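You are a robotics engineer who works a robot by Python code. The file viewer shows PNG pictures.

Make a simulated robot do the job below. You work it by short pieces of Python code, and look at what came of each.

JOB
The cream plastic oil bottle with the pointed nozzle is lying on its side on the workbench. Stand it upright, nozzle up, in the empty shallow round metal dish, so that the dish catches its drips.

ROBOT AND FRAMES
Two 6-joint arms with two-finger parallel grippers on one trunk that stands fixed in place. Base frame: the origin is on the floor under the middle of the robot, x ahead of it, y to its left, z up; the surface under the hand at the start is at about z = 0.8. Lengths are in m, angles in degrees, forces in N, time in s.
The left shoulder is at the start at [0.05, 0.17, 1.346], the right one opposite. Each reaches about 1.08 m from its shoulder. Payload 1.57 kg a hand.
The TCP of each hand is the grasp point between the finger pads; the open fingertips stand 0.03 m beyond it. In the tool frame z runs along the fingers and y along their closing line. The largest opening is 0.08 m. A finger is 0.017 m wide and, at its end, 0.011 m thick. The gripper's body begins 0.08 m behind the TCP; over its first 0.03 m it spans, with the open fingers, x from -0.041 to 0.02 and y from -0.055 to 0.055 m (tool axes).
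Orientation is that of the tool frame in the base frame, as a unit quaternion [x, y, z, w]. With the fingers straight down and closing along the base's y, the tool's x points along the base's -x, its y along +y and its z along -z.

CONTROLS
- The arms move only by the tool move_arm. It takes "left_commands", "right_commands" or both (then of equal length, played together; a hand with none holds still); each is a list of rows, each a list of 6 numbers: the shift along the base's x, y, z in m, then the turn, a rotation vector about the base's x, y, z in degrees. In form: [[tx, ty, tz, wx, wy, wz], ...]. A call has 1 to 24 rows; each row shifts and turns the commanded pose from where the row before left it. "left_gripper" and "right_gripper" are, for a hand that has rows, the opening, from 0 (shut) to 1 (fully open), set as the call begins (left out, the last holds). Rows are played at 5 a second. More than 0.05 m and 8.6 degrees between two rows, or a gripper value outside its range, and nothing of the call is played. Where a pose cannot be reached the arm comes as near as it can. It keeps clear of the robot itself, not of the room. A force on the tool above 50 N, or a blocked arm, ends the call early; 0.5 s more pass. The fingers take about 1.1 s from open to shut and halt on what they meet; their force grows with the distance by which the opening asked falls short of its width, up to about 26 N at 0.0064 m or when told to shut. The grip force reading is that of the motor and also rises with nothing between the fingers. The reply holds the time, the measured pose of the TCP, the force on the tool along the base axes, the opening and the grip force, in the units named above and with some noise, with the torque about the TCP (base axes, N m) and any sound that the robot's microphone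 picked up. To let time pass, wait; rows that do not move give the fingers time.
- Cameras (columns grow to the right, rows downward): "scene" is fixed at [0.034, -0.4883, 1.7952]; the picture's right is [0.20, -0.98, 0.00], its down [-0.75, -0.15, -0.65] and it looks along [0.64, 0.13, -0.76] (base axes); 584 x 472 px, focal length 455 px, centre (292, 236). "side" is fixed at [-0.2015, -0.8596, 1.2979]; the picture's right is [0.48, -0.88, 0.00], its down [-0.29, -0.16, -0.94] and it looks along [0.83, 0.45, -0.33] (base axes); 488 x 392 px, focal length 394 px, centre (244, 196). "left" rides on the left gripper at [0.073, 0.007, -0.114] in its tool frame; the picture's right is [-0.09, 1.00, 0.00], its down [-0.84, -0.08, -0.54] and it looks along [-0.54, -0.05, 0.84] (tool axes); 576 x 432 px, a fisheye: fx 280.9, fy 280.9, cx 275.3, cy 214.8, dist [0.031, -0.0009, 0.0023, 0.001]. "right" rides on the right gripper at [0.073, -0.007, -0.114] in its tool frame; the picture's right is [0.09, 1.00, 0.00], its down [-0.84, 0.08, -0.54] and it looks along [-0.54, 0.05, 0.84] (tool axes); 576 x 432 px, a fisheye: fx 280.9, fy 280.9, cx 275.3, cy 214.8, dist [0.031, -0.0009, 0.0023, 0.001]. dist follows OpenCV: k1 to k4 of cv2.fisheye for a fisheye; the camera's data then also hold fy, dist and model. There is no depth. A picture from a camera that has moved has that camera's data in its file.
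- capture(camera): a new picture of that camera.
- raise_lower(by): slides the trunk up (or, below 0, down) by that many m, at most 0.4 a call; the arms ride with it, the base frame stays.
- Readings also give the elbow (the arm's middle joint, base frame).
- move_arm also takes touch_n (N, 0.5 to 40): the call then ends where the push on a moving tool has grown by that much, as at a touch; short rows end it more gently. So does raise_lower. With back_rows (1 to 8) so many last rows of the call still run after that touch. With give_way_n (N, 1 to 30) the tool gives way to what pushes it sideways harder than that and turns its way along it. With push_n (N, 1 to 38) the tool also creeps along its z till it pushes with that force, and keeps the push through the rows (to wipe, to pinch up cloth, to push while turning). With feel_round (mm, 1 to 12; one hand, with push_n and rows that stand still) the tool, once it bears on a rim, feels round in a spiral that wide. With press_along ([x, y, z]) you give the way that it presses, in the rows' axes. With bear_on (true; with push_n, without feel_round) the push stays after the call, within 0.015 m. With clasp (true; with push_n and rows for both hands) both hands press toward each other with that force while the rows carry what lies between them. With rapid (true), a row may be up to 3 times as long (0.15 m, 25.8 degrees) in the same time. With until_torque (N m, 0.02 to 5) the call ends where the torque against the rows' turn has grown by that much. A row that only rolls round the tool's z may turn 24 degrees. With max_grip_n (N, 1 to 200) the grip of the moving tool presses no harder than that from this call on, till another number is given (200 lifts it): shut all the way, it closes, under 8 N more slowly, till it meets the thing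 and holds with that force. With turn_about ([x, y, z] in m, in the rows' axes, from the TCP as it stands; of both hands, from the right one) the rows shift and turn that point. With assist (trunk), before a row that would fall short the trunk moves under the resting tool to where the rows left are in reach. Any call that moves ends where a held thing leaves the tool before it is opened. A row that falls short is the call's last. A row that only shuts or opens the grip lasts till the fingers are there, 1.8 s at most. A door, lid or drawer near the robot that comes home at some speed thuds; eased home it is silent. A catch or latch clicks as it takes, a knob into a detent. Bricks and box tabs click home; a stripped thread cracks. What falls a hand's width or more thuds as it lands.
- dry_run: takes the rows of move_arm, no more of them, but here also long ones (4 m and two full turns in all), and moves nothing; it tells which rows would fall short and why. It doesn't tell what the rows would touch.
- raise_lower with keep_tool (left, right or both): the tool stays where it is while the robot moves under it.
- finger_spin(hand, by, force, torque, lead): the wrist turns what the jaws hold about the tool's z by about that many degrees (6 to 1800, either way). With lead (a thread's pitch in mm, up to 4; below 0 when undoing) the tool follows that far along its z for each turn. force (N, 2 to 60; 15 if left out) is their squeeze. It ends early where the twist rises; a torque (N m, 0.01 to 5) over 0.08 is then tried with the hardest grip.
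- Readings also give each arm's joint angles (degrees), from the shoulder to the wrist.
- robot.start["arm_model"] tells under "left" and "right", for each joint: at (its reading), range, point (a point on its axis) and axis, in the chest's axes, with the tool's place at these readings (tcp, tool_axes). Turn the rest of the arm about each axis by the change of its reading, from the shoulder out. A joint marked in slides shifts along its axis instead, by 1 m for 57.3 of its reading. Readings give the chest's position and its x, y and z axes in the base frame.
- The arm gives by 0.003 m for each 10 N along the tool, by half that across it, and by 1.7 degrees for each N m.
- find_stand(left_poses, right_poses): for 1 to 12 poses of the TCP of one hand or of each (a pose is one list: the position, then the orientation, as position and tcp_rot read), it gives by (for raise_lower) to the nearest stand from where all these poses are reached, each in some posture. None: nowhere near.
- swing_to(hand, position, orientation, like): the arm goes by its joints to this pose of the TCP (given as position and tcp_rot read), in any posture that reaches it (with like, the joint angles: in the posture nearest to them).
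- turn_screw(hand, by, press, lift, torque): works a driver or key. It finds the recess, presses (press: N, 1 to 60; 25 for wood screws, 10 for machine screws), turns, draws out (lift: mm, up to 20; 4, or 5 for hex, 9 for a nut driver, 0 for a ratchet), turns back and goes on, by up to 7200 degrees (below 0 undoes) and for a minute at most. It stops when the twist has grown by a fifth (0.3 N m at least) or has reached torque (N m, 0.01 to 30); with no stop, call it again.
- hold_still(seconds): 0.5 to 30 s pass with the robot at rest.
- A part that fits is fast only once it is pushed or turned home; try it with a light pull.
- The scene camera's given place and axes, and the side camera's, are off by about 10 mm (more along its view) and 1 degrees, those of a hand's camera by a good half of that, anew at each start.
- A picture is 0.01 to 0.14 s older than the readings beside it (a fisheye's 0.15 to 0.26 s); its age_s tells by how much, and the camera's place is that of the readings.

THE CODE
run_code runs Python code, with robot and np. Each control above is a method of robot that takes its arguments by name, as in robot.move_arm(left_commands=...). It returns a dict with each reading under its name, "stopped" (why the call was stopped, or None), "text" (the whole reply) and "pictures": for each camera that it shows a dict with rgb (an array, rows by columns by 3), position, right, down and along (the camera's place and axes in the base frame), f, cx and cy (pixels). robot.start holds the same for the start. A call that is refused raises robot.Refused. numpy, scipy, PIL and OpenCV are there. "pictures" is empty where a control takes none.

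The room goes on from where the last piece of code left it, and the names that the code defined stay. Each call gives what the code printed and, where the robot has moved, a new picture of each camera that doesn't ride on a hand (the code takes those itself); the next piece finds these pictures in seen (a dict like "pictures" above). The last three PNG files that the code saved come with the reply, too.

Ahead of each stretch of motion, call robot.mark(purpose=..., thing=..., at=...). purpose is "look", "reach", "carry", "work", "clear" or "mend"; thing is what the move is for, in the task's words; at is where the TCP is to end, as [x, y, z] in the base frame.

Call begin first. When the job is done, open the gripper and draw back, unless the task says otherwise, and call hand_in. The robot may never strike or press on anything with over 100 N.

Request:
begin()

```text
The code runs in /workdir/runs/start0.
clock: 0.0
left_position: [0.7931, 0.1693, 1.1255]
left_tcp_rot: [0.0, 1.0, 0.0, -0.001]
left_contact_force: [0.2, 0.0, -1.3]
left_ft_torque: [0.01, -0.01, -0.02]
left_grip_width: 0.08
left_grasp_force: 0.0
left_joint angles: [0.0, 0.0, 9.3, 10.3, 0.0, -90.0, 0.0]
left_elbow: [0.6933, 0.1699, 1.3434]
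right_position: [0.4896, -0.5917, 1.1247]
right_tcp_rot: [0.0, 1.0, 0.0, 0.0]
right_contact_force: [-0.5, 0.5, -0.2]
right_ft_torque: [-0.02, 0.03, 0.0]
right_grip_width: 0.0799
right_grasp_force: 0.0
right_joint angles: [43.8, 0.0, 6.0, 6.0, 0.0, -90.0, -43.8]
right_elbow: [0.4196, -0.5223, 1.3452]
trunk travel left (down, up): [-0.851, 0.119]
chest position: [0.0008, -0.0004, 1.3446]
chest axes: [[1.0, -0.0002, -0.0005], [0.0002, 1.0, 0.0006], [0.0005, -0.0006, 1.0]]
at 0 s; pictures: scene, side
```

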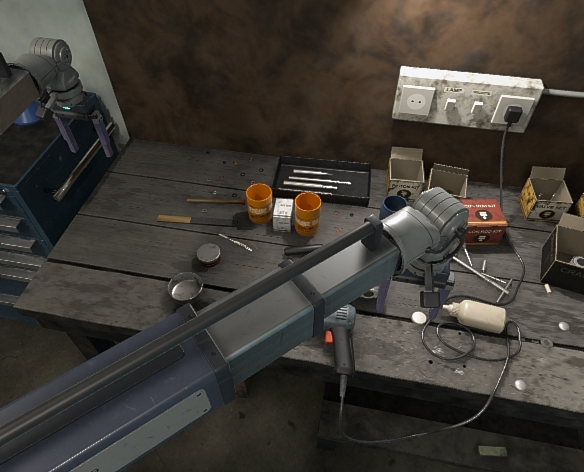

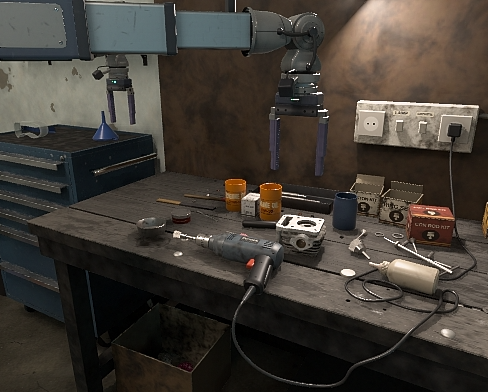

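```python
import json
from PIL import Image
S=robot.start
print([k for k in S])
print(S['arm_model'])
P=S['pictures']
for k,v in P.items():
    print(k,{a:b for a,b in v.items() if a!='rgb'})
def save(rgb,name,box=None,s=2):
    im=Image.fromarray(np.asarray(rgb).astype(np.uint8))
    if box: im=im.crop(box)
    im=im.resize((int(im.width*s),int(im.height*s)),Image.BICUBIC); im.save(name)
save(P['scene']['rgb'],'a.png',None,2.4)
save(P['side']['rgb'],'b.png',None,2.6)
r=robot.capture(camera='right'); R0=r['pictures']['right']
print({a:b for a,b in R0.items() if a!='rgb'})
save(R0['rgb'],'c.png',None,2.2)
```

```text
['stopped', 'text', 'clock', 'left_position', 'left_tcp_rot', 'left_contact_force', 'left_ft_torque', 'left_grip_width', 'left_grasp_force', 'left_joint angles', 'left_elbow', 'right_position', 'right_tcp_rot', 'right_contact_force', 'right_ft_torque', 'right_grip_width', 'right_grasp_force', 'right_joint angles', 'right_elbow', 'trunk travel left (down, up)', 'chest position', 'chest axes', 'pictures', 'arm_model']
{'left': {'at': [0.0, 0.0, 9.29, 10.33, 0.0, -90.0, 0.0], 'range': [[-107.0, 107.0], [0.0, 0.0], [0.0, 14.0], [0.0, 14.0], [-164.0, 164.0], [-115.0, 115.0], [-172.0, 172.0]], 'point': [[0.0493, 0.1707, -0.1094], [0.0493, 0.1708, 0.0006], [0.4915, 0.1708, 0.0009], [0.6918, 0.1708, 0.001], [0.6918, 0.1708, 0.001], [0.7918, 0.1708, 0.001], [0.7919, 0.1708, -0.064]], 'axis': [[-0.0005, 0.0006, 1.0], [0.0, 0.0, 0.0], [1.0, 0.0, 0.0006], [1.0, 0.0, 0.0006], [-1.0, 0.0, -0.0006], [0.0, -1.0, 0.0005], [-0.0005, 0.0005, 1.0]], 'slides': [False, False, True, True, False, False, False], 'tcp': [0.7919, 0.1707, -0.219], 'tool_axes': [[-1.0, 0.0, -0.0005], [0.0, 1.0, -0.0005], [0.0005, -0.0005, -1.0]]}, 'right': {'at': [43.81, 0.0, 5.98, 5.98, 0.01, -89.97, -43.81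], 'range': [[-107.0, 107.0], [0.0, 0.0], [0.0, 14.0], [0.0, 14.0], [-164.0, 164.0], [-115.0, 115.0], [-172.0, 172.0]], 'point': [[0.0493, -0.1693, -0.1092], [0.0493, -0.1692, 0.0008], [0.3267, -0.4353, 0.0011], [0.4165, -0.5214, 0.0012], [0.4165, -0.5214, 0.0012], [0.4886, -0.5906, 0.0013], [0.4887, -0.5907, -0.0637]], 'axis': [[0.0005, -0.0006, -1.0], [0.0, 0.0, 0.0], [0.7217, -0.6922, 0.0008], [0.7217, -0.6922, 0.0008], [0.7217, -0.6922, 0.0008], [-0.6922, -0.7217, -0.0001], [0.0011, -0.0009, -1.0]], 'slides': [False, False, True, True, False, False, False], 'tcp': [0.4889, -0.5908, -0.2187], 'tool_axes': [[-1.0, 0.0, -0.0011], [0.0, 1.0, -0.0009], [0.0011, -0.0009, -1.0]]}}
scene {'position': array([ 0.034 , -0.4883,  1.7952]), 'right': array([ 0.2015, -0.9795,  0.    ]), 'down': array([-0.7457, -0.1534, -0.6484]), 'along': array([ 0.6351,  0.1307, -0.7613]), 'f': 455.0, 'cx': 292.0, 'cy': 236.0, 'age_s': 0.098}
right {'position': array([ 0.4171, -0.5994,  1.2399]), 'right': array([-0.0929,  0.9957,  0.0014]), 'down': array([0.8365, 0.0772, 0.5425]), 'along': array([ 0.5401,  0.0516, -0.8401]), 'f': 280.9, 'cx': 275.3, 'cy': 214.8, 'fy': 280.9, 'dist': array([ 0.031 , -0.0009,  0.0023,  0.001 ]), 'model': 'fisheye', 'age_s': 0.235}
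left {'position': array([0.7197, 0.1754, 1.2398]), 'right': array([0.0931, 0.9956, 0.0016]), 'down': array([ 0.8367, -0.0791,  0.5418]), 'along': array([ 0.5396, -0.0492, -0.8405]), 'f': 280.9, 'cx': 275.3, 'cy': 214.8, 'fy': 280.9, 'dist': array([ 0.031 , -0.0009,  0.0023,  0.001 ]), 'model': 'fisheye', 'age_s': 0.186}
side {'position': array([-0.2015, -0.8596,  1.2979]), 'right': array([ 0.4804, -0.877 ,  0.    ]), 'down': array([-0.2897, -0.1587, -0.9439]), 'along': array([ 0.8278,  0.4535, -0.3304]), 'f': 393.6, 'cx': 244.0, 'cy': 196.0, 'age_s': 0.1}
{'position': array([ 0.4171, -0.5994,  1.2399]), 'right': array([-0.0929,  0.9957,  0.0014]), 'down': array([0.8365, 0.0772, 0.5425]), 'along': array([ 0.5401,  0.0516, -0.8401]), 'f': 280.9, 'cx': 275.3, 'cy': 214.8, 'fy': 280.9, 'dist': array([ 0.031 , -0.0009,  0.0023,  0.001 ]), 'model': 'fisheye', 'age_s': 0.235}
at 0 s; pictures: a.png, b.png, c.png
```

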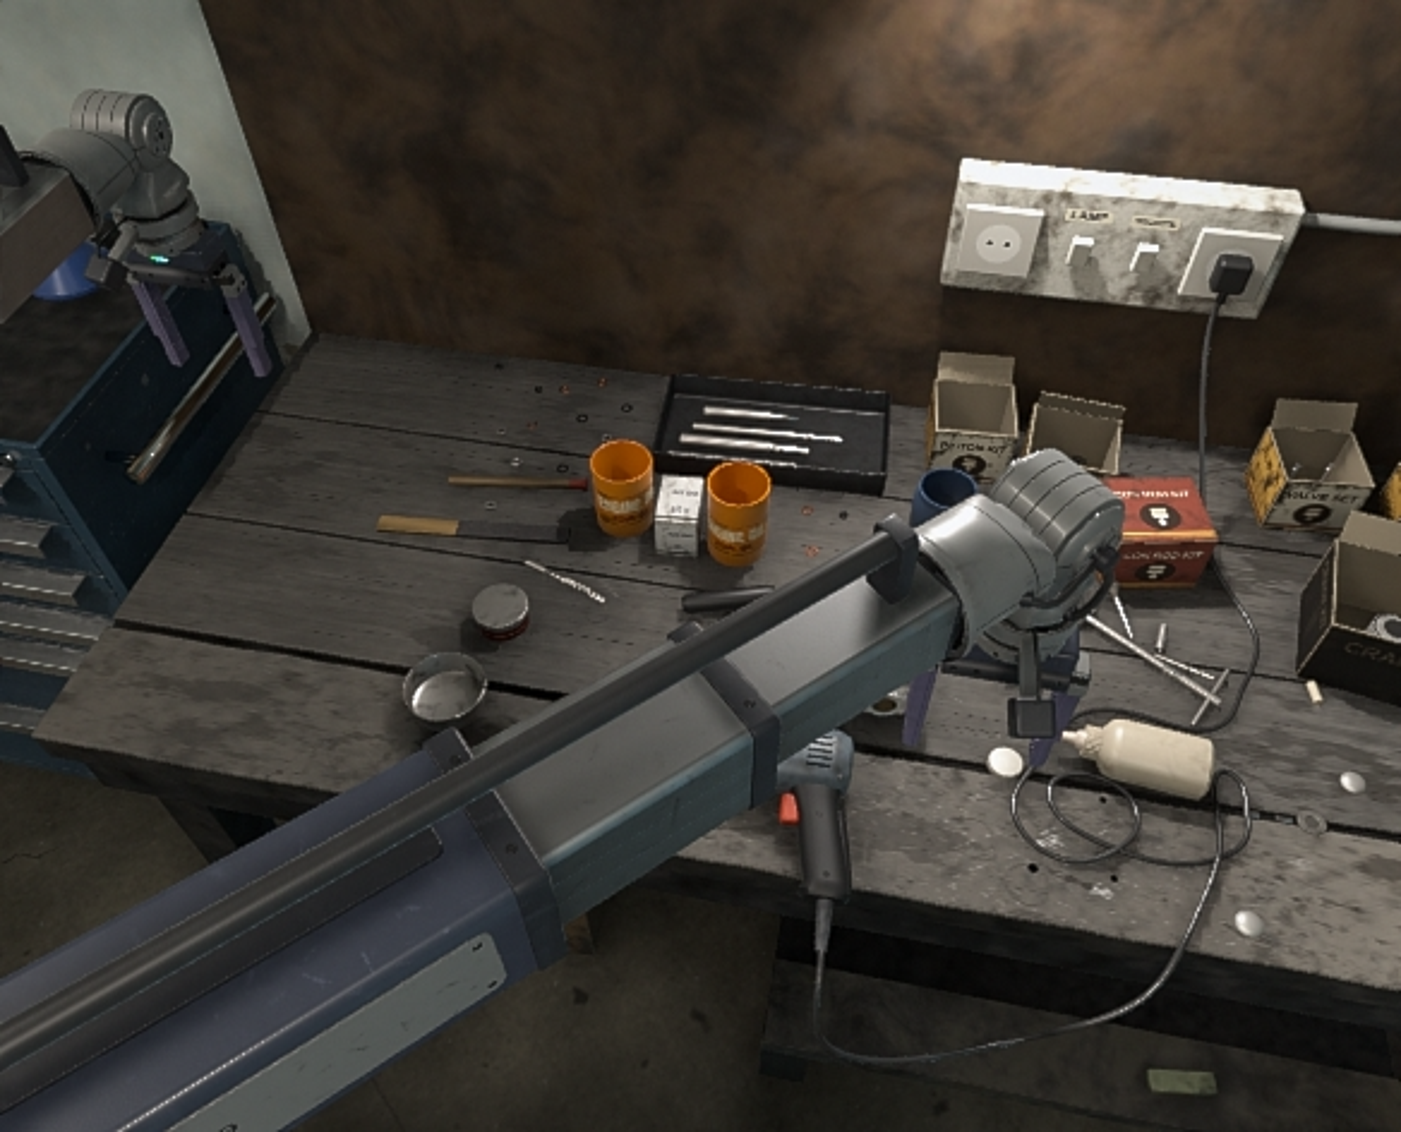

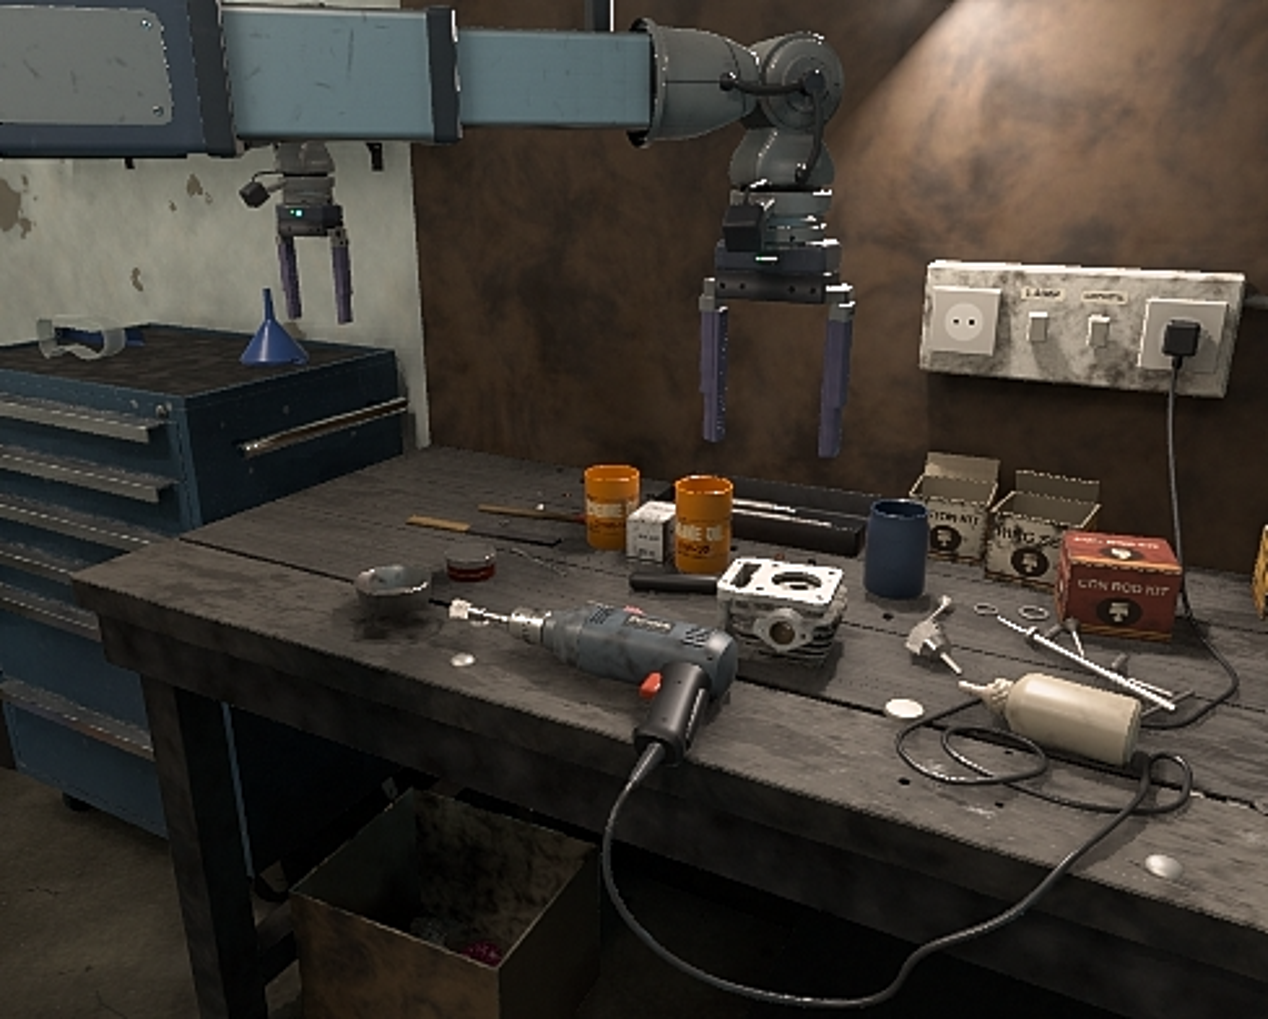

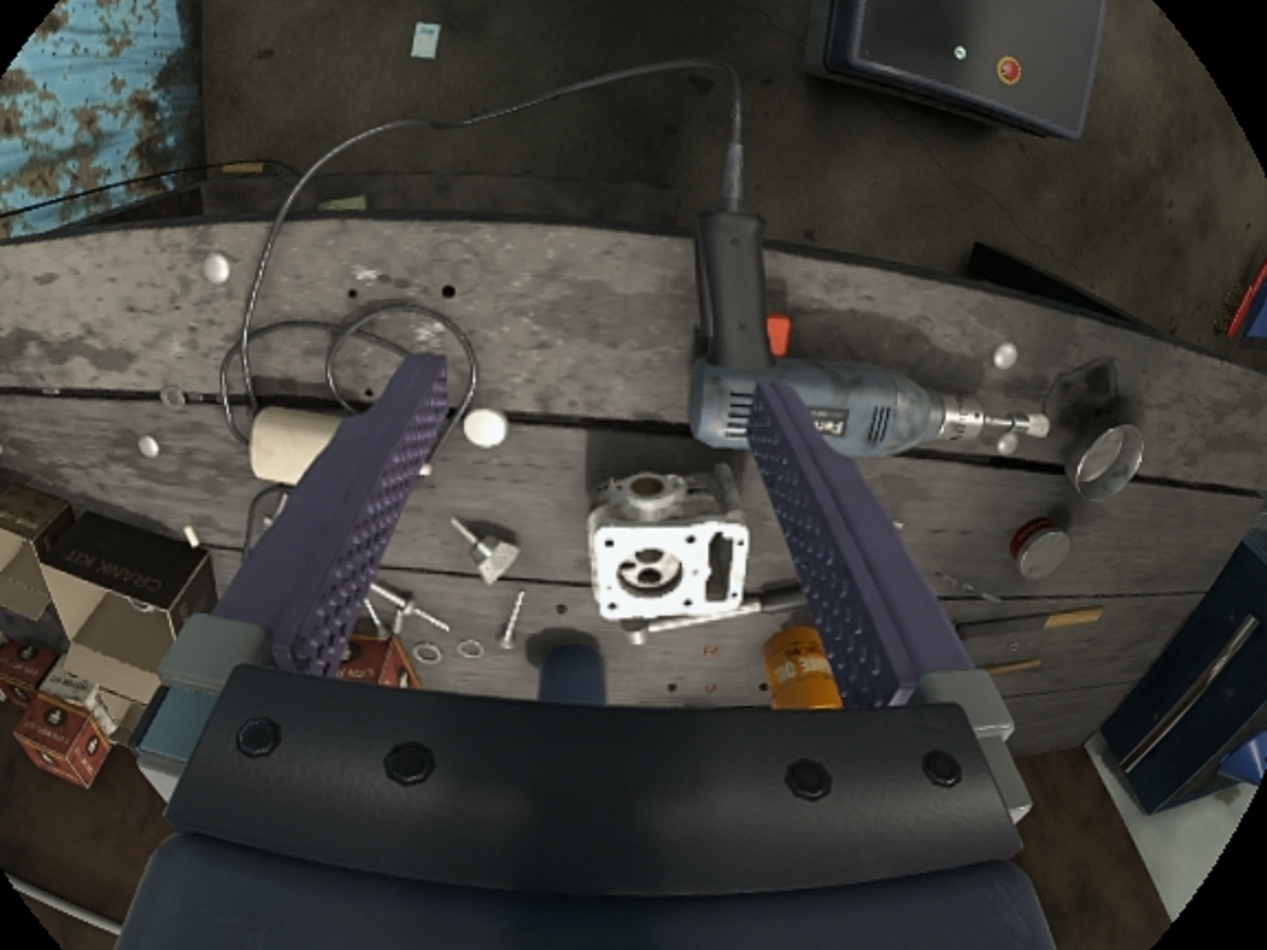

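```python
import cv2
from scipy.spatial.transform import Rotation as Rot
L0=robot.capture(camera='left')['pictures']['left']
save(L0['rgb'],'a.png',None,2.2)
def ray(c,u,v):
    if c.get('model')=='fisheye':
        K=np.array([[c['f'],0,c['cx']],[0,c['fy'],c['cy']],[0,0,1]])
        p=cv2.fisheye.undistortPoints(np.array([[[u,v]]],float),K,np.array(c['dist']))[0,0]
        x,y=p
    else: x=(u-c['cx'])/c['f']; y=(v-c['cy'])/c['f']
    d=np.array(c['right'])*x+np.array(c['down'])*y+np.array(c['along'])
    return np.array(c['position']),d/np.linalg.norm(d)
def proj(c,p):
    p=np.atleast_2d(p)-np.array(c['position'])
    q=np.stack([p@np.array(c['right']),p@np.array(c['down']),p@np.array(c['along'])],1)
    if c.get('model')=='fisheye':
        r=np.hypot(q[:,0],q[:,1]); th=np.arctan2(r,q[:,2]); k=c['dist']
        td=th*(1+k[0]*th**2+k[1]*th**4+k[2]*th**6+k[3]*th**8)
        return np.stack([c['cx']+c['f']*td*q[:,0]/r,c['cy']+c['fy']*td*q[:,1]/r],1)
    return np.stack([c['cx']+c['f']*q[:,0]/q[:,2],c['cy']+c['f']*q[:,1]/q[:,2]],1)
def onz(c,u,v,z):
    o,d=ray(c,u,v); return o+d*(z-o[2])/d[2]
def tri(*obs):
    A=np.zeros((3,3));b=np.zeros(3);rs=[]
    for c,u,v in obs:
        o,d=ray(c,u,v);M=np.eye(3)-np.outer(d,d);A+=M;b+=M@o;rs.append((o,M))
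    p=np.linalg.solve(A,b)
    return p.round(4),[round(float(np.linalg.norm(M@(p-o))),4) for o,M in rs]
SC,SD=P['scene'],P['side']
np.set_printoptions(precision=4,suppress=True)
print('dish',tri((SC,444/2.4,686/2.4),(SD,393/2.6,580/2.6),(R0,1110/2.2,462/2.2)))
print('white disc',tri((SC,1005/2.4,762/2.4),(SD,903/2.6,708/2.6),(R0,485/2.2,427/2.2)))
print('tip',tri((SC,1064/2.4,736/2.4),(SD,960/2.6,684/2.6),(R0,430/2.2,469/2.2)))
print('bolt',tri((SC,1248/2.4,922/2.4),(SD,1162/2.6,866/2.6),(R0,216/2.2,268/2.2)))
print('tin',tri((SC,500/2.4,604/2.4),(SD,470/2.6,554/2.6),(R0,1043/2.2,553/2.2)))
print('base',tri((SC,1212/2.4,768/2.4),(SD,1136/2.6,730/2.6),(R0,254/2.2,445/2.2)))
save(SC['rgb'],'b.png',(410,270,540,370),9)
save(SD['rgb'],'c.png',(335,230,475,325),9)
```

```text
dish (array([ 0.62  , -0.0895,  0.8324]), [0.0007, 0.0028, 0.0033])
white disc (array([ 0.6617, -0.676 ,  0.8054]), [0.0036, 0.0018, 0.002])
tip (array([ 0.6887, -0.7224,  0.8307]), [0.0106, 0.0041, 0.0071])
bolt (array([ 0.5354, -0.9027,  0.8012]), [0.0048, 0.0027, 0.0021])
tin (array([ 0.74  , -0.1096,  0.8267]), [0.0017, 0.0025, 0.0029])
base (array([ 0.6788, -0.8729,  0.8317]), [0.0047, 0.0049, 0.0004])
at 0 s; pictures: a.png, b.png, c.png
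```

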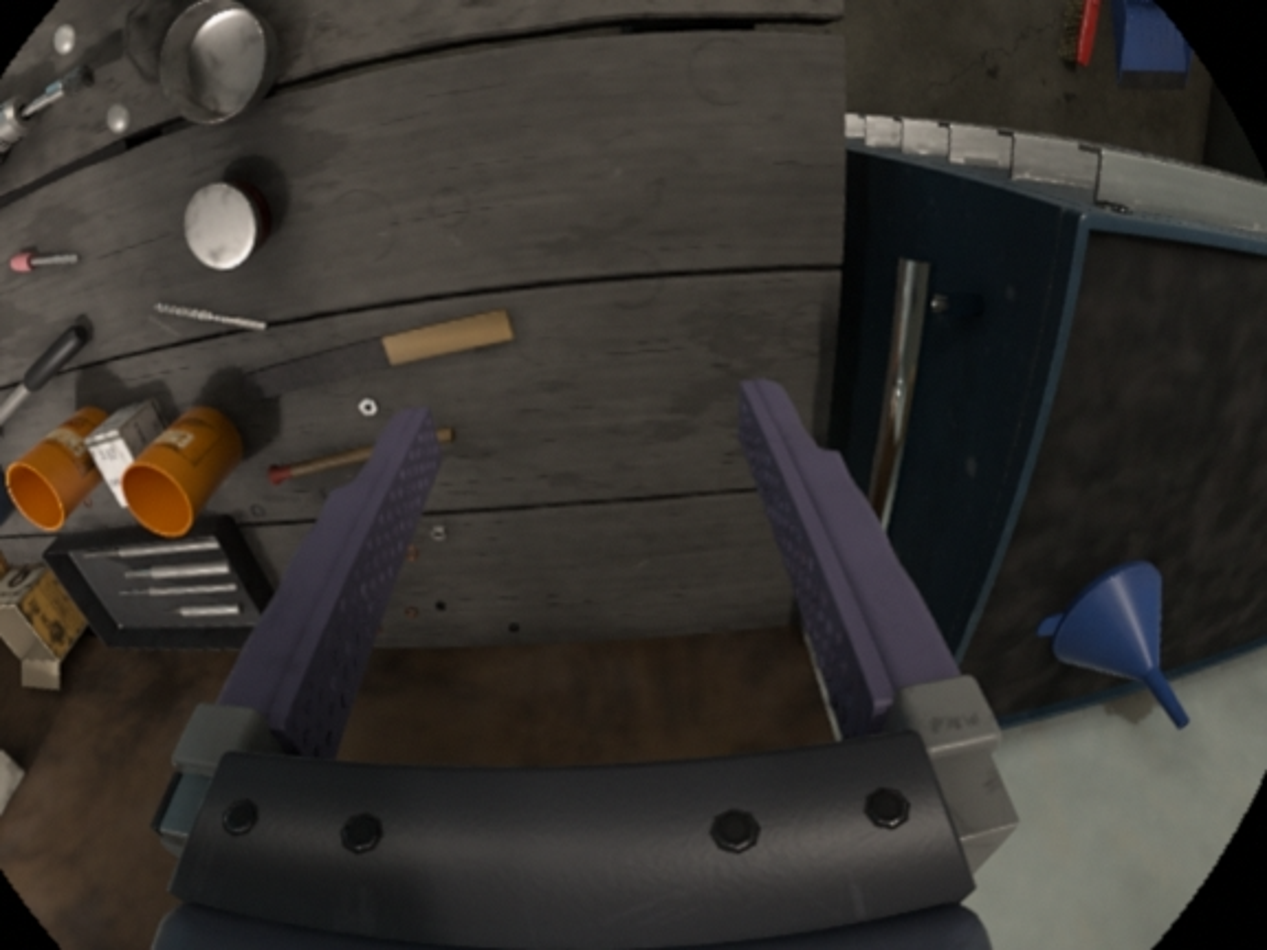

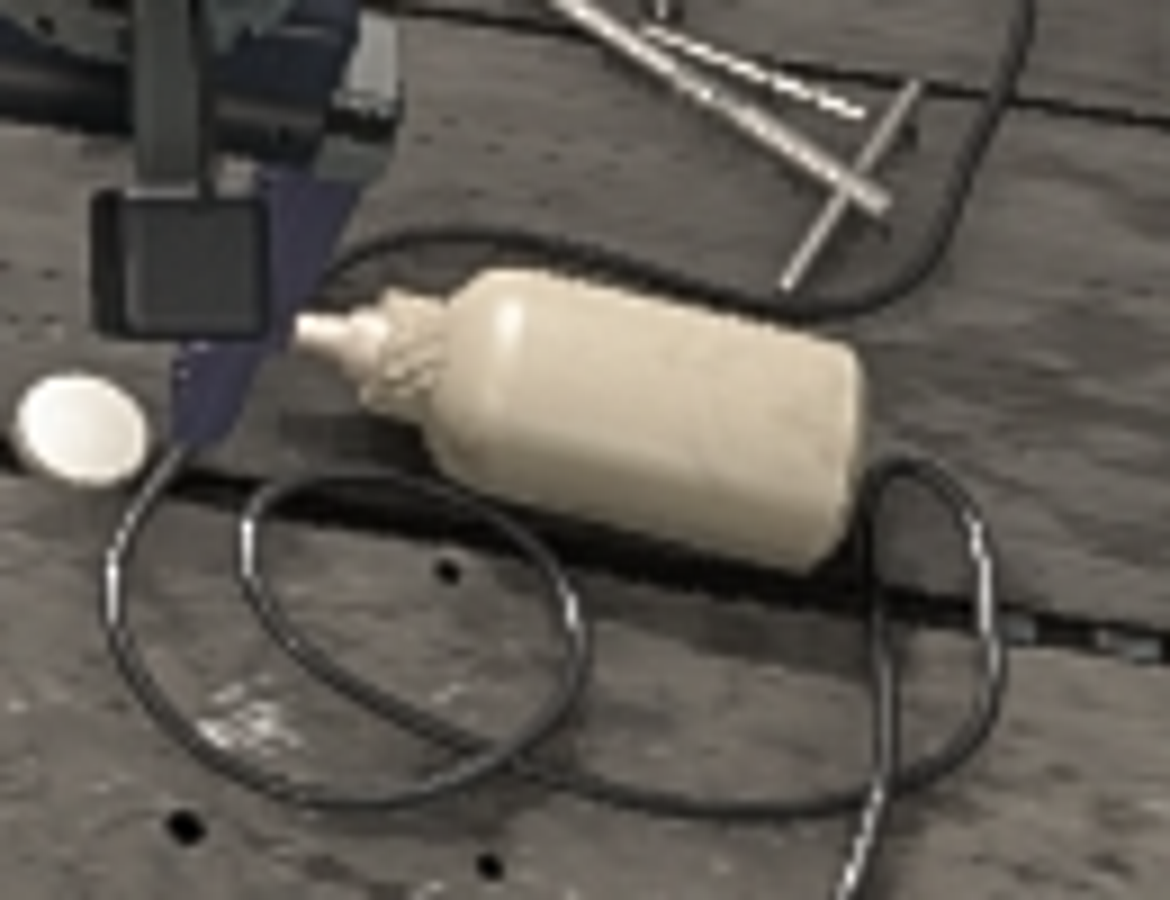

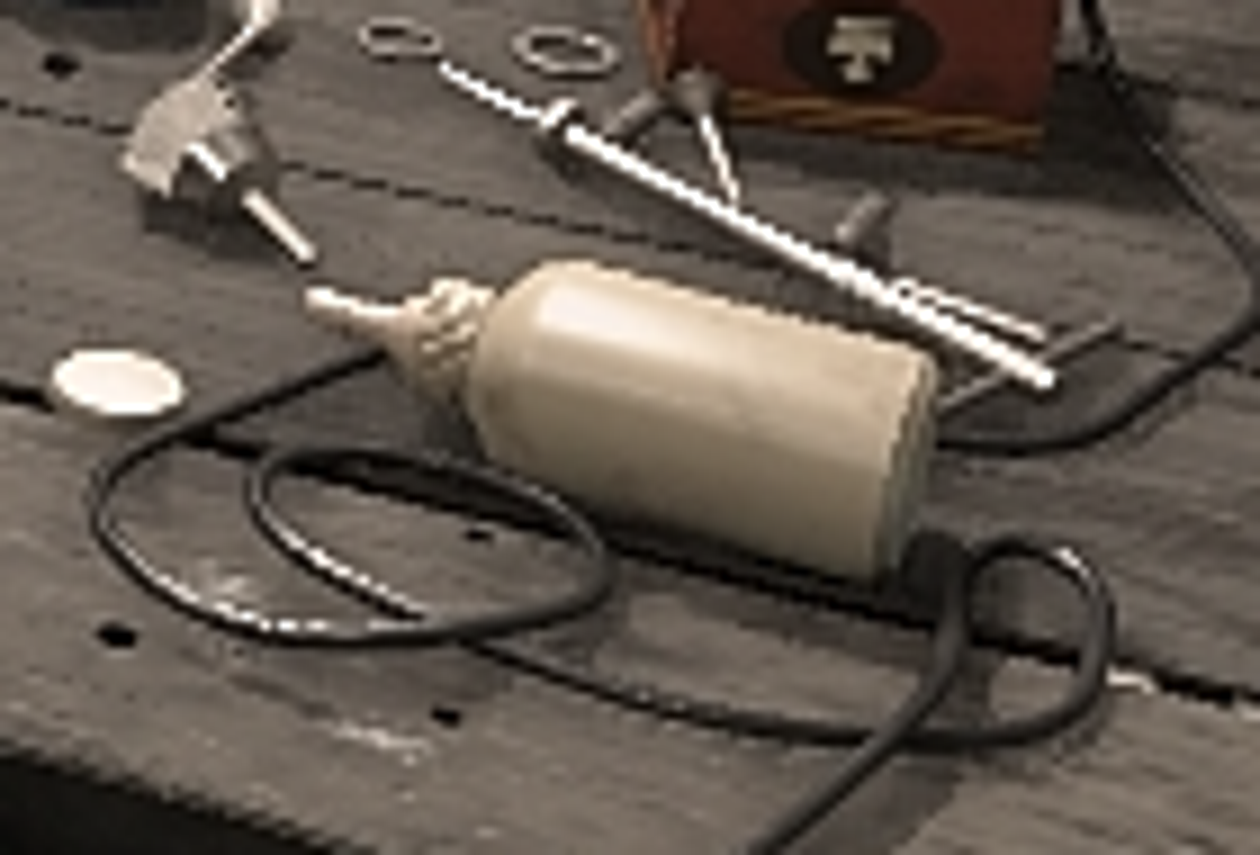

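```python
from PIL import ImageDraw
def crop(c,box,s,g=1.0):
    a=np.asarray(c['rgb']).astype(float)/255
    a=(a**g*255).astype(np.uint8)
    im=Image.fromarray(a).crop(box); return im.resize((im.width*s,im.height*s),Image.BICUBIC)
def mosaic(ims,name,n=2):
    w=max(i.width for i in ims);h=max(i.height for i in ims)
    M=Image.new('RGB',(w*n,h*((len(ims)+n-1)//n)))
    for k,i in enumerate(ims): M.paste(i,((k%n)*w,(k//n)*h))
    M.save(name)
def avg(cam,n=6):
    ps=[robot.capture(camera=cam)['pictures'][cam] for _ in range(n)]
    c=dict(ps[-1]); c['rgb']=np.mean([p['rgb'] for p in ps],0); return c
SC=avg('scene');SD=avg('side');R0=avg('right');L0=avg('left')
mosaic([crop(SC,(150,240,230,320),8,.7),crop(SD,(120,190,200,270),8,.7),crop(R0,(455,170,535,250),8,.7),crop(L0,(60,0,140,80),8,.7)],'a.png')
print(robot.dry_run(right_commands=[[0,0,-0.03,0,0,0]]*10)['text'])
print(robot.dry_run(right_commands=[[0,0,-0.03,0,0,0]]*10,left_commands=[[0,0,-0.03,0,0,0]]*10)['text'])
print('wall',onz(SC,315/2.4,335/2.4,.8),onz(L0,795/2.2,628/2.2,.8),onz(SC,40/2.4,738/2.4,.8))
print('chest corner',tri((SC,40/2.4,443/2.4),(SD,183/2.6,398/2.6),(L0,1087/2.2,215/2.2)))
print('handle',tri((SC,134/2.4,476/2.4),(SD,247/2.6,448/2.6),(L0,914/2.2,262/2.2)))
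print('cyl head',tri((SD,795/2.6,580/2.6),(R0,650/2.2,570/2.2)))
```

```text
right hand would fall short: row 1, 2, 3, 4, 5, 6, 7, 8, 9, 10 (row 1: the arm can't take that pose from this posture; short by 0.029 m and 0.0 degrees; the last pose is in reach with the trunk moved by -0.3 m; with assist the robot looks for a place from which the rows are in reach)
left hand would fall short: row 1, 2, 3, 4, 5, 6, 7, 8, 9, 10 (row 1: the arm can't take that pose from this posture; short by 0.029 m and 0.0 degrees; the last pose is in reach with the trunk moved by -0.3 m; with assist the robot looks for a place from which the rows are in reach)
right hand would fall short: row 1, 2, 3, 4, 5, 6, 7, 8, 9, 10 (row 1: the arm can't take that pose from this posture; short by 0.029 m and 0.0 degrees; the last pose is in reach with the trunk moved by -0.3 m; with assist the robot looks for a place from which the rows are in reach)
wall [1.1856 0.324  0.8   ] [1.2187 0.3334 0.8   ] [0.4905 0.318  0.8   ]
chest corner (array([0.7633, 0.42  , 0.9586]), [0.0052, 0.001, 0.0057])
handle (array([0.8118, 0.3612, 0.8759]), [0.0065, 0.0049, 0.0025])
cyl head (array([ 0.7384, -0.5345,  0.877 ]), [0.0006, 0.0006])
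at 0 s; pictures: scene, side, a.png
```

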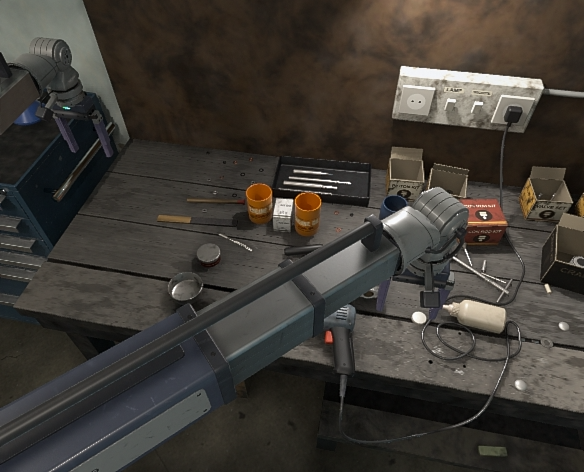

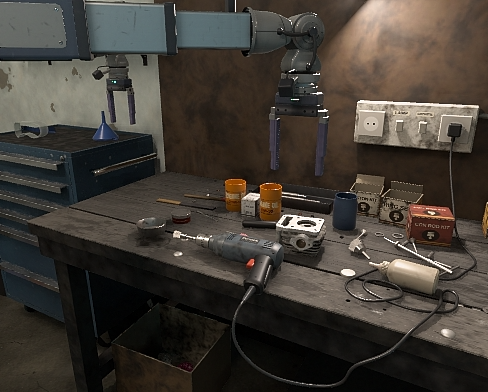

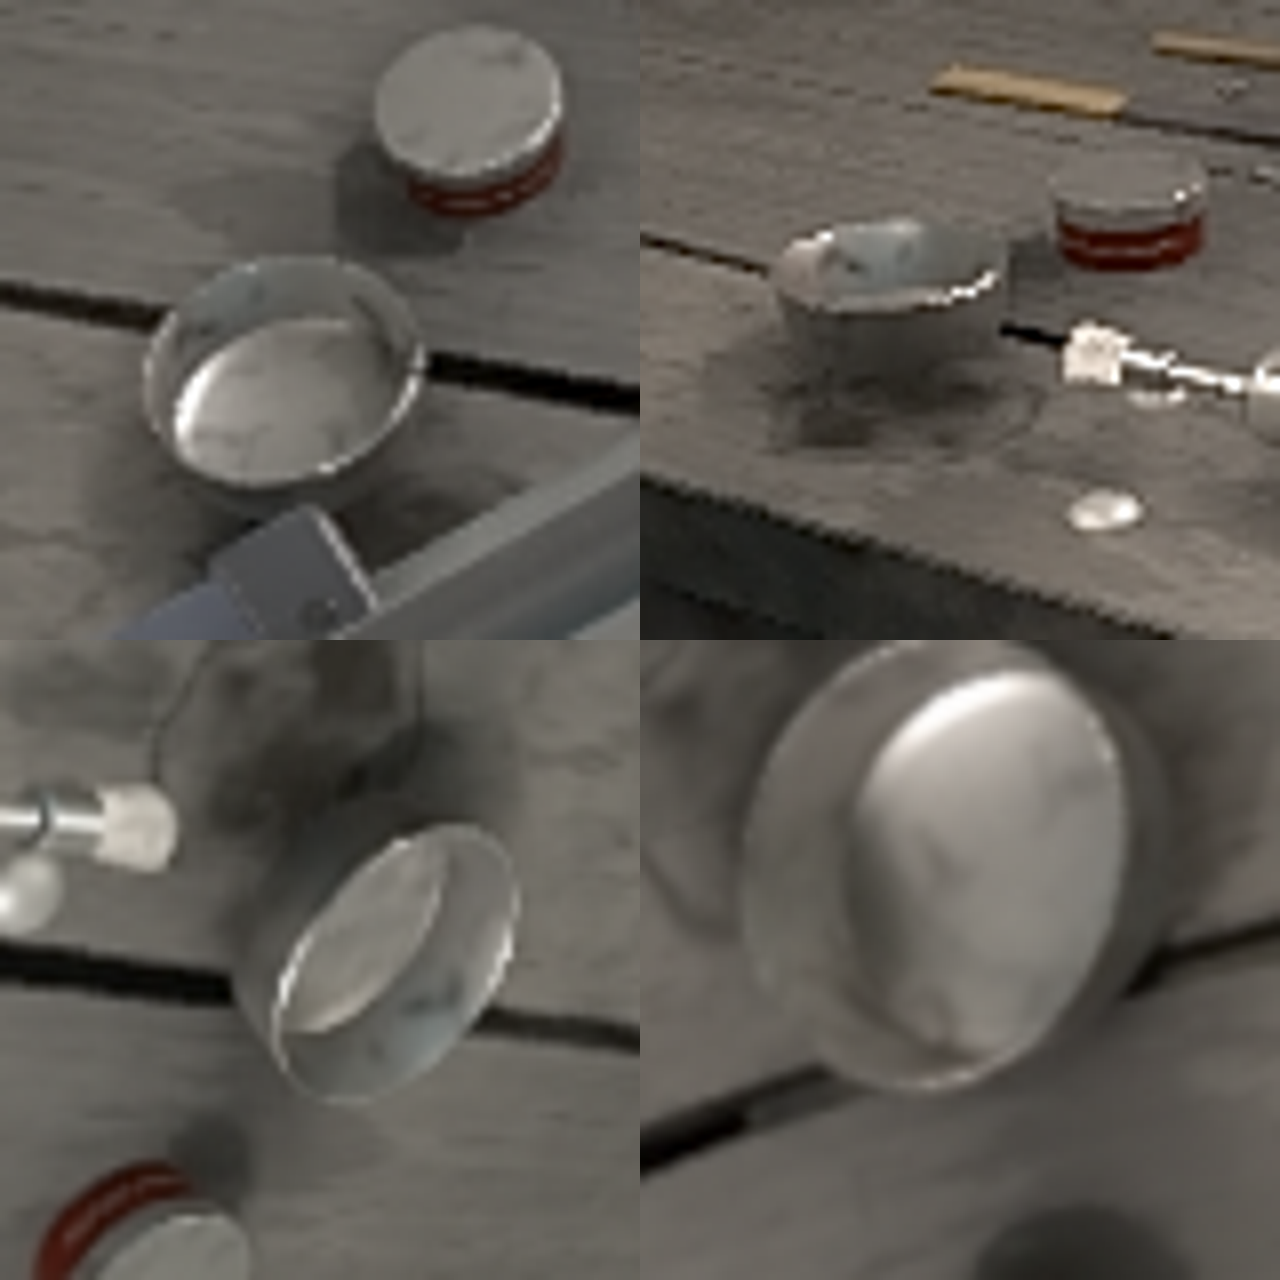

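```python
from scipy.optimize import least_squares
cams={'SC':SC,'SD':SD,'R0':R0,'L0':L0}
sc=lambda u,v:('SC',u/2.4,v/2.4); sd=lambda u,v:('SD',u/2.6,v/2.6); r0=lambda u,v:('R0',u/2.2,v/2.2); l0=lambda u,v:('L0',u/2.2,v/2.2)
F={
'dish':[('SC',150+283/8,240+371/8),('SD',120+249/8,190+264/8),('R0',455+395/8,170+325/8),('L0',60+294/8,223/8)],
'tin':[('SC',150+468/8,240+100/8),('SD',120+488/8,190+180/8),r0(1043,553),l0(220,226)],
'bA':[('SD',120+465/8,190+510/8),r0(1005,356),l0(65,39)],
'bB':[('SD',120+517/8,190+392/8),r0(1007,443),l0(118,118)],
'disc':[('SC',410+82/9,270+428/9),('SD',335+117/9,230+383/9),r0(485,427)],
'bC':[sc(1248,922),sd(1162,866),r0(216,268)],
'bD':[sc(1352,782),r0(149,446)],
'h1':[('SC',410+447/9,270+571/9),('SD',335+478/9,230+534/9),r0(369,392)],
'h2':[('SC',410+185/9,270+827/9),('SD',335+116/9,230+635/9),r0(448,291)],
'h3':[('SC',410+489/9,270+866/9),('SD',335+446/9,230+715/9),r0(352,293)],
'h4':[('SD',335+60/9,230+65/9),r0(561,608)],
'w1':[('SD',335+400/9,230+39/9),r0(471,648)],
'w2':[('SD',335+566/9,230+52/9),r0(427,654)],
'c1':[sc(621,461),sd(611,471),l0(158,499)],
'c2':[sc(739,483),sd(704,482),l0(36,495)],
'wh':[sc(418,525),sd(437,523),r0(1073,618),l0(448,337)],
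'wa':[sc(490,505),r0(1014,647),l0(367,407)],
}
rp=np.array(S['right_position']);lp=np.array(S['left_position'])
K=[(rp+[0,.0455,-.03],[sd(714,440),sc(912,742)]),(rp+[0,-.0455,-.03],[sd(829,457),sc(1038,763)]),
   (lp+[0,.0455,-.03],[sd(294,318),sc(179,362)]),(lp+[0,-.0455,-.03],[sd(345,322),sc(262,374)]),
   (rp+[-.005,-.0455,-.03],[r0(430,354)]),(rp+[-.005,.0455,-.03],[r0(772,381)]),
   (lp+[-.005,-.0455,-.03],[l0(415,408)]),(lp+[-.005,.0455,-.03],[l0(759,380)])]
def adj(c,d):
    c=dict(c);Rm=Rot.from_rotvec(d[3:]).as_matrix()
    c['position']=np.array(c['position'])+d[:3]
    for k in('right','down','along'): c[k]=Rm@np.array(c[k])
    return c
names=list(F);cn=list(cams)
def res(x):
    C={n:adj(cams[n],x[6*i:6*i+6]) for i,n in enumerate(cn)};r=[]
    for i,n in enumerate(cn):
        s=1 if n[0]=='S' else .55
        r+=list(x[6*i:6*i+3]/(.007*s))+list(x[6*i+3:6*i+6]/np.radians(.65*s))
    for j,n in enumerate(names):
        p=x[24+3*j:27+3*j]
        for c,u,v in F[n]: r+=list((proj(C[c],p)[0]-[u,v])/.5)
        if n[0]=='h': r.append((p[2]-x[-1])/.001)
        if n in('wa','w1','w2','bA','bB','bC','bD'): r.append((p[2]-x[-1]-.0015)/.0015)
    for p,ob in K:
        for c,u,v in ob: r+=list((proj(C[c],p)[0]-[u,v])/(1. if c[0]=='S' else 3))
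    return np.array(r)
x0=np.r_[np.zeros(24),np.concatenate([tri(*[(cams[c],u,v) for c,u,v in F[n]])[0] for n in names]),.8]
o=least_squares(res,x0,loss='soft_l1');x=o.x
print(o.cost,len(o.fun),np.abs(o.fun).max(),'table',x[-1])
for i,n in enumerate(cn): print(n,x[6*i:6*i+3],np.degrees(x[6*i+3:6*i+6]))
for j,n in enumerate(names): print(n,x[24+3*j:27+3*j])
print(o.fun[-24:])
D={n:x[6*i:6*i+6].copy() for i,n in enumerate(cn)}
C={n:adj(cams[n],D[n]) for n in cn}
# bottle silhouette
sil=[('SC',410+u/9,270+v/9) for u,v in[(560,271),(700,307),(835,342),(520,503),(660,540),(790,572)]]+[('SD',335+u/9,230+v/9) for u,v in[(600,263),(760,305),(910,347),(550,490),(700,535),(860,580)]]+[r0(275,407),r0(335,416),r0(265,480),r0(295,485)]
def rb(q):
    p=np.array([q[0],-.82,q[1]]);a=np.array([q[2],1,q[3]]);a/=np.linalg.norm(a);r=[]
    for c,u,v in sil:
        o_,d=ray(C[c],u,v);n=np.cross(a,d);n/=np.linalg.norm(n);r.append(abs((p-o_)@n)-q[4])
    return np.array(r)*1000
ob=least_squares(rb,[.68,.83,0,0,.028]);print(ob.x,ob.fun)
print('tip',tri((C['SC'],410+297/9,270+330/9),(C['SD'],335+307/9,230+302/9),(C['R0'],431/2.2,469/2.2)))
```

```text
13.431968895808726 159 3.3588817754162497 table 0.8029599449633686
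SC [0.0044 0.0075 0.0041] [ 0.362  -0.0164 -0.2851]
SD [0.0011 0.0032 0.0026] [ 0.1239 -0.1627  0.0731]
R0 [0.0055 0.0026 0.0012] [ 0.0952 -0.028   0.0522]
L0 [0.0002 0.0056 0.0012] [-0.0804  0.1094  0.4539]
dish [ 0.6294 -0.0779  0.8324]
tin [ 0.7463 -0.1022  0.8308]
bA [ 0.5531 -0.2382  0.8039]
bB [ 0.6367 -0.1969  0.8038]
disc [ 0.6669 -0.6702  0.8079]
bC [ 0.5395 -0.8955  0.804 ]
bD [ 0.714  -1.0171  0.8043]
h1 [ 0.6446 -0.7685  0.8029]
h2 [ 0.5564 -0.6996  0.8029]
h3 [ 0.5605 -0.7759  0.803 ]
h4 [ 0.8698 -0.5983  0.8031]
w1 [ 0.9419 -0.6928  0.8046]
w2 [ 0.9596 -0.7433  0.8045]
c1 [ 0.9314 -0.1994  0.9018]
c2 [ 0.9109 -0.3445  0.9129]
wh [0.8666 0.0491 0.8073]
wa [ 0.9155 -0.0299  0.8095]
[-0.0715  0.4821 -0.1345 -0.2356 -0.0869  0.0844 -0.69   -0.3731 -0.5875
 -0.4242 -0.1167 -0.0469 -0.7868 -0.0513 -0.0191 -0.4792 -0.5372 -0.0219
  0.0214  0.2931  0.2316  0.0466 -0.3328  0.1773]
[0.6877 0.8285 0.1023 0.0016 0.0309] [ 0.9269  0.3489 -0.276   0.8923  1.3176  1.0992 -0.65   -0.6238 -1.236
 -0.6419 -0.5862 -1.2423 -0.7021 -0.1026  1.0119  0.464 ]
tip (array([ 0.6936, -0.7152,  0.8326]), [0.0069, 0.0027, 0.0047])
at 0 s; pictures: none, as the robot has not moved
```

```python
AM=S['arm_model']
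def fk(hand,q,chest):
    m=AM[hand];p=np.array(m['tcp']);Rm=np.array(m['tool_axes']).T
    for i in range(6,-1,-1):
        d=np.radians(q[i]-m['at'][i]);ax=np.array(m['axis'][i]);pt=np.array(m['point'][i])
        if m['slides'][i]: p=p+ax*d
        else:
            Q=Rot.from_rotvec(ax*d).as_matrix();p=pt+Q@(p-pt);Rm=Q@Rm
    return p+chest,Rot.from_matrix(Rm)
def ik(hand,p,R,q0,chest):
    def f(v):
        pp,RR=fk(hand,[v[0],0,v[1],v[1],v[2],v[3],v[4]],chest)
        return np.r_[(pp-p)[:2]*5,(RR*R.inv()).as_rotvec()]
    v=least_squares(f,[q0[0],q0[2],q0[4],q0[5],q0[6]]).x
    return np.array([v[0],0,v[1],v[1],v[2],v[3],v[4]])
LT=0.22
def pose(st,h): return np.array(st[h+'_position']),Rot.from_quat(st[h+'_tcp_rot'])
def ease(n):
    t=np.linspace(0,1,n+1);return .35*t+.65*(3*t**2-2*t**3)
def path(p0,Ra,xy,Rb,n):
    W0=p0-LT*Ra.apply([0,0,1]);zb=Rb.apply([0,0,1]);W1=np.r_[np.array(xy[:2])-LT*zb[:2],W0[2]]
    rv=(Rb*Ra.inv()).as_rotvec();out=[]
    for s in ease(n):
        R=Rot.from_rotvec(rv*s)*Ra;out.append((W0+(W1-W0)*s+LT*R.apply([0,0,1]),R))
    return out
def rows(ps): return [np.r_[b[0]-a[0],np.degrees((b[1]*a[1].inv()).as_rotvec())].tolist() for a,b in zip(ps,ps[1:])]
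def mx(r): r=np.array(r);return np.linalg.norm(r[:,:3],axis=1).max(),np.linalg.norm(r[:,3:],axis=1).max()
up=np.array([0,0,1.]);phi=np.radians(40)
def Rgrasp(a):
    z=-np.sin(phi)*a-np.cos(phi)*up;x=-np.cos(phi)*a+np.sin(phi)*up
    return Rot.from_matrix(np.c_[x,np.cross(z,x),z])
a=np.array([.09,1,0]);a/=np.linalg.norm(a)
Rg=Rgrasp(a);G=np.array([.690,-.795,.841])
pr,Rr=pose(S,'right');pl,Rl=pose(S,'left');ch=np.array(S['chest position'])
N=17
PR=path(pr,Rr,G,Rg,N)
Rl1=Rot.from_rotvec([0,-np.radians(70),0])*Rl
PL=path(pl,Rl,pl-LT*Rl.apply([0,0,1])+LT*Rl1.apply([0,0,1]),Rl1,N)
print(PR[-1][0],PL[-1][0],mx(rows(PR)),mx(rows(PL)))
q=np.array(S['right_joint angles'])
for p,R in PR[::2]+[PR[-1]]:
    q=ik('right',p,R,q,ch);print(p,q.round(1))
print(robot.dry_run(right_commands=rows(PR),left_commands=rows(PL))['text'])
def Rplace(h):
    h=np.radians(h);hv=np.array([np.cos(h),np.sin(h),0]);z=np.cos(phi)*hv-np.sin(phi)*up;x=-np.sin(phi)*hv-np.cos(phi)*up
    return Rot.from_matrix(np.c_[x,np.cross(z,x),z])
qg=q.copy()
for h in(9,30):
    q=qg.copy();print(h)
    for p,R in path(*PR[-1],[.629,-.078],Rplace(h),10):
        q=ik('right',p,R,q,ch);print(p,q.round(1),R.apply(Rg.inv().apply(a)))
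```

```text
[ 0.69   -0.795   1.1762] [1.0001 0.1693 1.2698] (np.float64(0.024435253039762923), np.float64(7.177567433061517)) (np.float64(0.02092341047976413), np.float64(5.451251780989217))
[ 0.4896 -0.5917  1.1247] [ 43.8   0.    6.    6.    0.  -90.1 -43.8]
[ 0.4958 -0.6037  1.125 ] [ 43.2   0.    6.4   6.4  -2.9 -90.1 -48.6]
[ 0.5077 -0.6246  1.1266] [ 42.3   0.    7.    7.   -7.6 -89.8 -56.3]
[ 0.5262 -0.6529  1.1307] [ 41.1   0.    7.8   7.8 -13.3 -88.6 -66.2]
[ 0.552  -0.6859  1.1377] [ 40.    0.    8.6   8.6 -19.5 -86.2 -77.1]
[ 0.5844 -0.7198  1.1471] [ 38.9   0.    9.6   9.6 -25.1 -82.8 -88.2]
[ 0.6203 -0.7504  1.1575] [ 38.    0.   10.4  10.4 -29.7 -78.6 -98.4]
[ 0.6547 -0.7745  1.167 ] [  37.2    0.    11.1   11.1  -33.1  -74.6 -107. ]
[ 0.6815 -0.7904  1.174 ] [  36.7    0.    11.7   11.7  -35.   -71.4 -113.2]
[ 0.69   -0.795   1.1762] [  36.6    0.    11.8   11.8  -35.6  -70.4 -115.1]
every row is in reach
9
[ 0.69   -0.795   1.1762] [  36.6    0.    11.8   11.8  -35.6  -70.4 -115.1] [ 0.0896  0.996  -0.    ]
[ 0.6804 -0.7539  1.1667] [  35.4    0.    11.    11.   -31.8  -72.3 -111. ] [0.1416 0.9873 0.0714]
[ 0.6675 -0.688   1.1539] [  33.4    0.     9.8    9.8  -25.9  -74.6 -104. ] [0.2135 0.9585 0.1888]
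[ 0.6552 -0.6033  1.1417] [ 30.5   0.    8.3   8.3 -18.1 -76.2 -94.4] [0.2837 0.896  0.3417]
[ 0.6459 -0.5069  1.1342] [ 26.6   0.    6.6   6.6  -9.6 -76.  -82.5] [0.3307 0.7924 0.5127]
[ 0.6404 -0.407   1.1342] [ 21.5   0.    4.9   4.9  -1.2 -73.2 -68.9] [0.3388 0.6513 0.679 ]
[ 0.6377 -0.3115  1.1425] [ 15.4   0.    3.4   3.4   5.3 -67.4 -54.5] [0.3032 0.4874 0.8188]
[ 0.6361 -0.227   1.1573] [  8.4   0.    2.2   2.2   8.8 -59.6 -39.6] [0.232  0.3222 0.9178]
[ 0.6341 -0.1582  1.1752] [  1.3   0.    1.3   1.3   8.4 -51.2 -24.7] [0.1431 0.1767 0.9738]
[ 0.6314 -0.108   1.1918] [ -4.8   0.    0.8   0.8   4.7 -44.2 -10.6] [0.0587 0.0664 0.9961]
[ 0.629  -0.078   1.2033] [ -9.    0.    0.5   0.5   0.1 -40.   -0. ] [-0. -0.  1.]
30
[ 0.69   -0.795   1.1762] [  36.6    0.    11.8   11.8  -35.6  -70.4 -115.1] [ 0.0896  0.996  -0.    ]
[ 0.681  -0.7558  1.1659] [  35.6    0.    11.1   11.1  -31.5  -72.5 -112.4] [0.1273 0.9889 0.0772]
[ 0.6688 -0.6923  1.1519] [  33.8    0.    10.    10.   -25.   -75.3 -107.6] [0.1786 0.9631 0.2012]
[ 0.6566 -0.61    1.1386] [  31.3    0.     8.6    8.6  -16.6  -77.9 -100.8] [0.2277 0.9054 0.3584]
[ 0.6467 -0.5153  1.1303] [ 27.9   0.    7.1   7.1  -6.9 -79.  -92.1] [0.2589 0.8077 0.5297]
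[ 0.6401 -0.4157  1.13  ] [ 23.7   0.    5.5   5.5   3.3 -77.9 -82. ] [0.2614 0.6721 0.6928]
[ 0.6364 -0.3191  1.1384] [ 18.7   0.    4.1   4.1  12.7 -74.  -71.5] [0.2322 0.5109 0.8277]
[ 0.6342 -0.2327  1.1539] [ 13.1   0.    2.9   2.9  20.5 -67.8 -61.5] [0.1771 0.3439 0.9221]
[ 0.6324 -0.1616  1.1729] [  7.4   0.    1.9   1.9  25.9 -60.2 -52.7] [0.1093 0.1922 0.9753]
[ 0.6306 -0.1093  1.1908] [  2.4   0.    1.3   1.3  28.9 -53.  -45.5] [0.0449 0.0735 0.9963]
[ 0.629  -0.078   1.2033] [ -1.    0.    0.9   0.9  30.1 -48.  -40.8] [-0.  0.  1.]
at 0 s; pictures: scene, side
```

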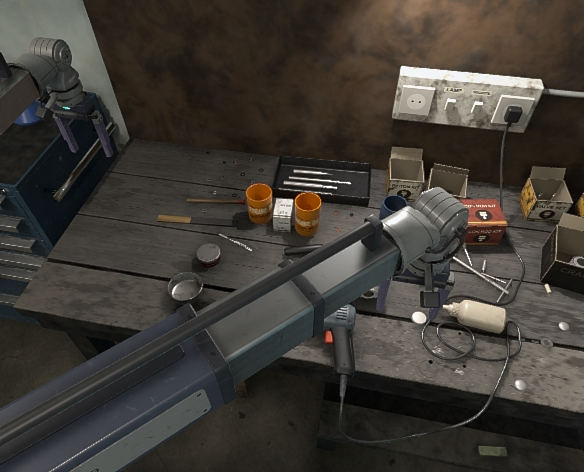

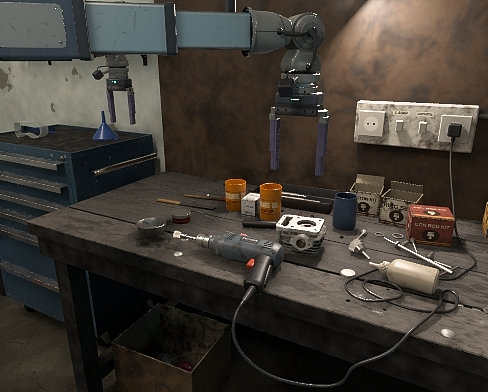

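```python
robot.mark(purpose='reach',thing='cream plastic oil bottle',at=G.tolist())
st=robot.move_arm(right_commands=rows(PR),left_commands=rows(PL),right_gripper=1.0)
print(st['text'])
assert not st['stopped'] and np.linalg.norm(np.array(st['right_position'])-PR[-1][0])<.01 and st['left_position'][2]>1.25
st=robot.raise_lower(by=-0.25);print(st['text'])
R1=avg('right',4);save(R1['rgb'],'a.png',None,2.2)
print({k:v for k,v in R1.items() if k!='rgb'})
```

```text
clock: 4.7
left_position: [0.9999, 0.1699, 1.27]
left_tcp_rot: [0.0, 0.82, 0.0, 0.573]
left_contact_force: [0.1, 0.0, 0.5]
left_ft_torque: [-0.01, 0.02, 0.02]
left_grip_width: 0.08
left_grasp_force: 0.1
left_joint angles: [0.0, 0.0, 9.3, 10.3, 0.2, -19.9, -0.1]
left_elbow: [0.6918, 0.1712, 1.3438]
right_position: [0.6909, -0.794, 1.1751]
right_tcp_rot: [-0.635, 0.693, -0.229, -0.254]
right_contact_force: [0.5, 1.4, -0.6]
right_ft_torque: [0.0, -0.01, 0.03]
right_grip_width: 0.0799
right_grasp_force: 0.2
right_joint angles: [36.5, 0.0, 11.8, 11.8, -35.6, -70.5, -115.2]
right_elbow: [0.6221, -0.5916, 1.3446]
left joints allow a turn about the tool's z of: [170.0, -170.0]
right joints allow a turn about the tool's z of: [280.0, -50.0]
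trunk travel left (down, up): [-0.851, 0.119]
chest position: [0.0012, -0.0005, 1.3448]
chest axes: [[1.0, 0.0, -0.0008], [0.0, 1.0, 0.0007], [0.0008, -0.0007, 1.0]]
clock: 8.1
left_position: [0.9989, 0.1697, 1.0201]
left_tcp_rot: [0.0, 0.82, 0.0, 0.573]
left_contact_force: [-0.4, -0.6, 0.9]
left_ft_torque: [0.02, 0.01, 0.02]
left_grip_width: 0.08
left_grasp_force: 0.1
left_joint angles: [0.0, 0.0, 9.3, 10.3, 0.1, -19.9, -0.1]
left_elbow: [0.6928, 0.1708, 1.0963]
right_position: [0.6911, -0.7935, 0.9269]
right_tcp_rot: [-0.635, 0.694, -0.228, -0.253]
right_contact_force: [0.2, -1.2, 0.2]
right_ft_torque: [0.0, -0.02, -0.01]
right_grip_width: 0.0799
right_grasp_force: 0.1
right_joint angles: [36.5, 0.0, 11.8, 11.8, -35.5, -70.6, -115.2]
right_elbow: [0.6219, -0.5916, 1.0952]
trunk travel left (down, up): [-0.601, 0.369]
chest position: [0.001, -0.0012, 1.0956]
chest axes: [[1.0, 0.0, -0.0008], [0.0, 1.0, 0.0007], [0.0008, -0.0007, 1.0]]
{'position': array([ 0.6994, -0.7778,  1.061 ]), 'right': array([-0.9979,  0.0152,  0.0631]), 'down': array([ 0.0076,  0.993 , -0.1177]), 'along': array([-0.0645, -0.1169, -0.9911]), 'f': 280.9, 'cx': 275.3, 'cy': 214.8, 'fy': 280.9, 'dist': array([ 0.031 , -0.0009,  0.0023,  0.001 ]), 'model': 'fisheye', 'age_s': 0.245}
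at 8 s; pictures: scene, side, a.png
```

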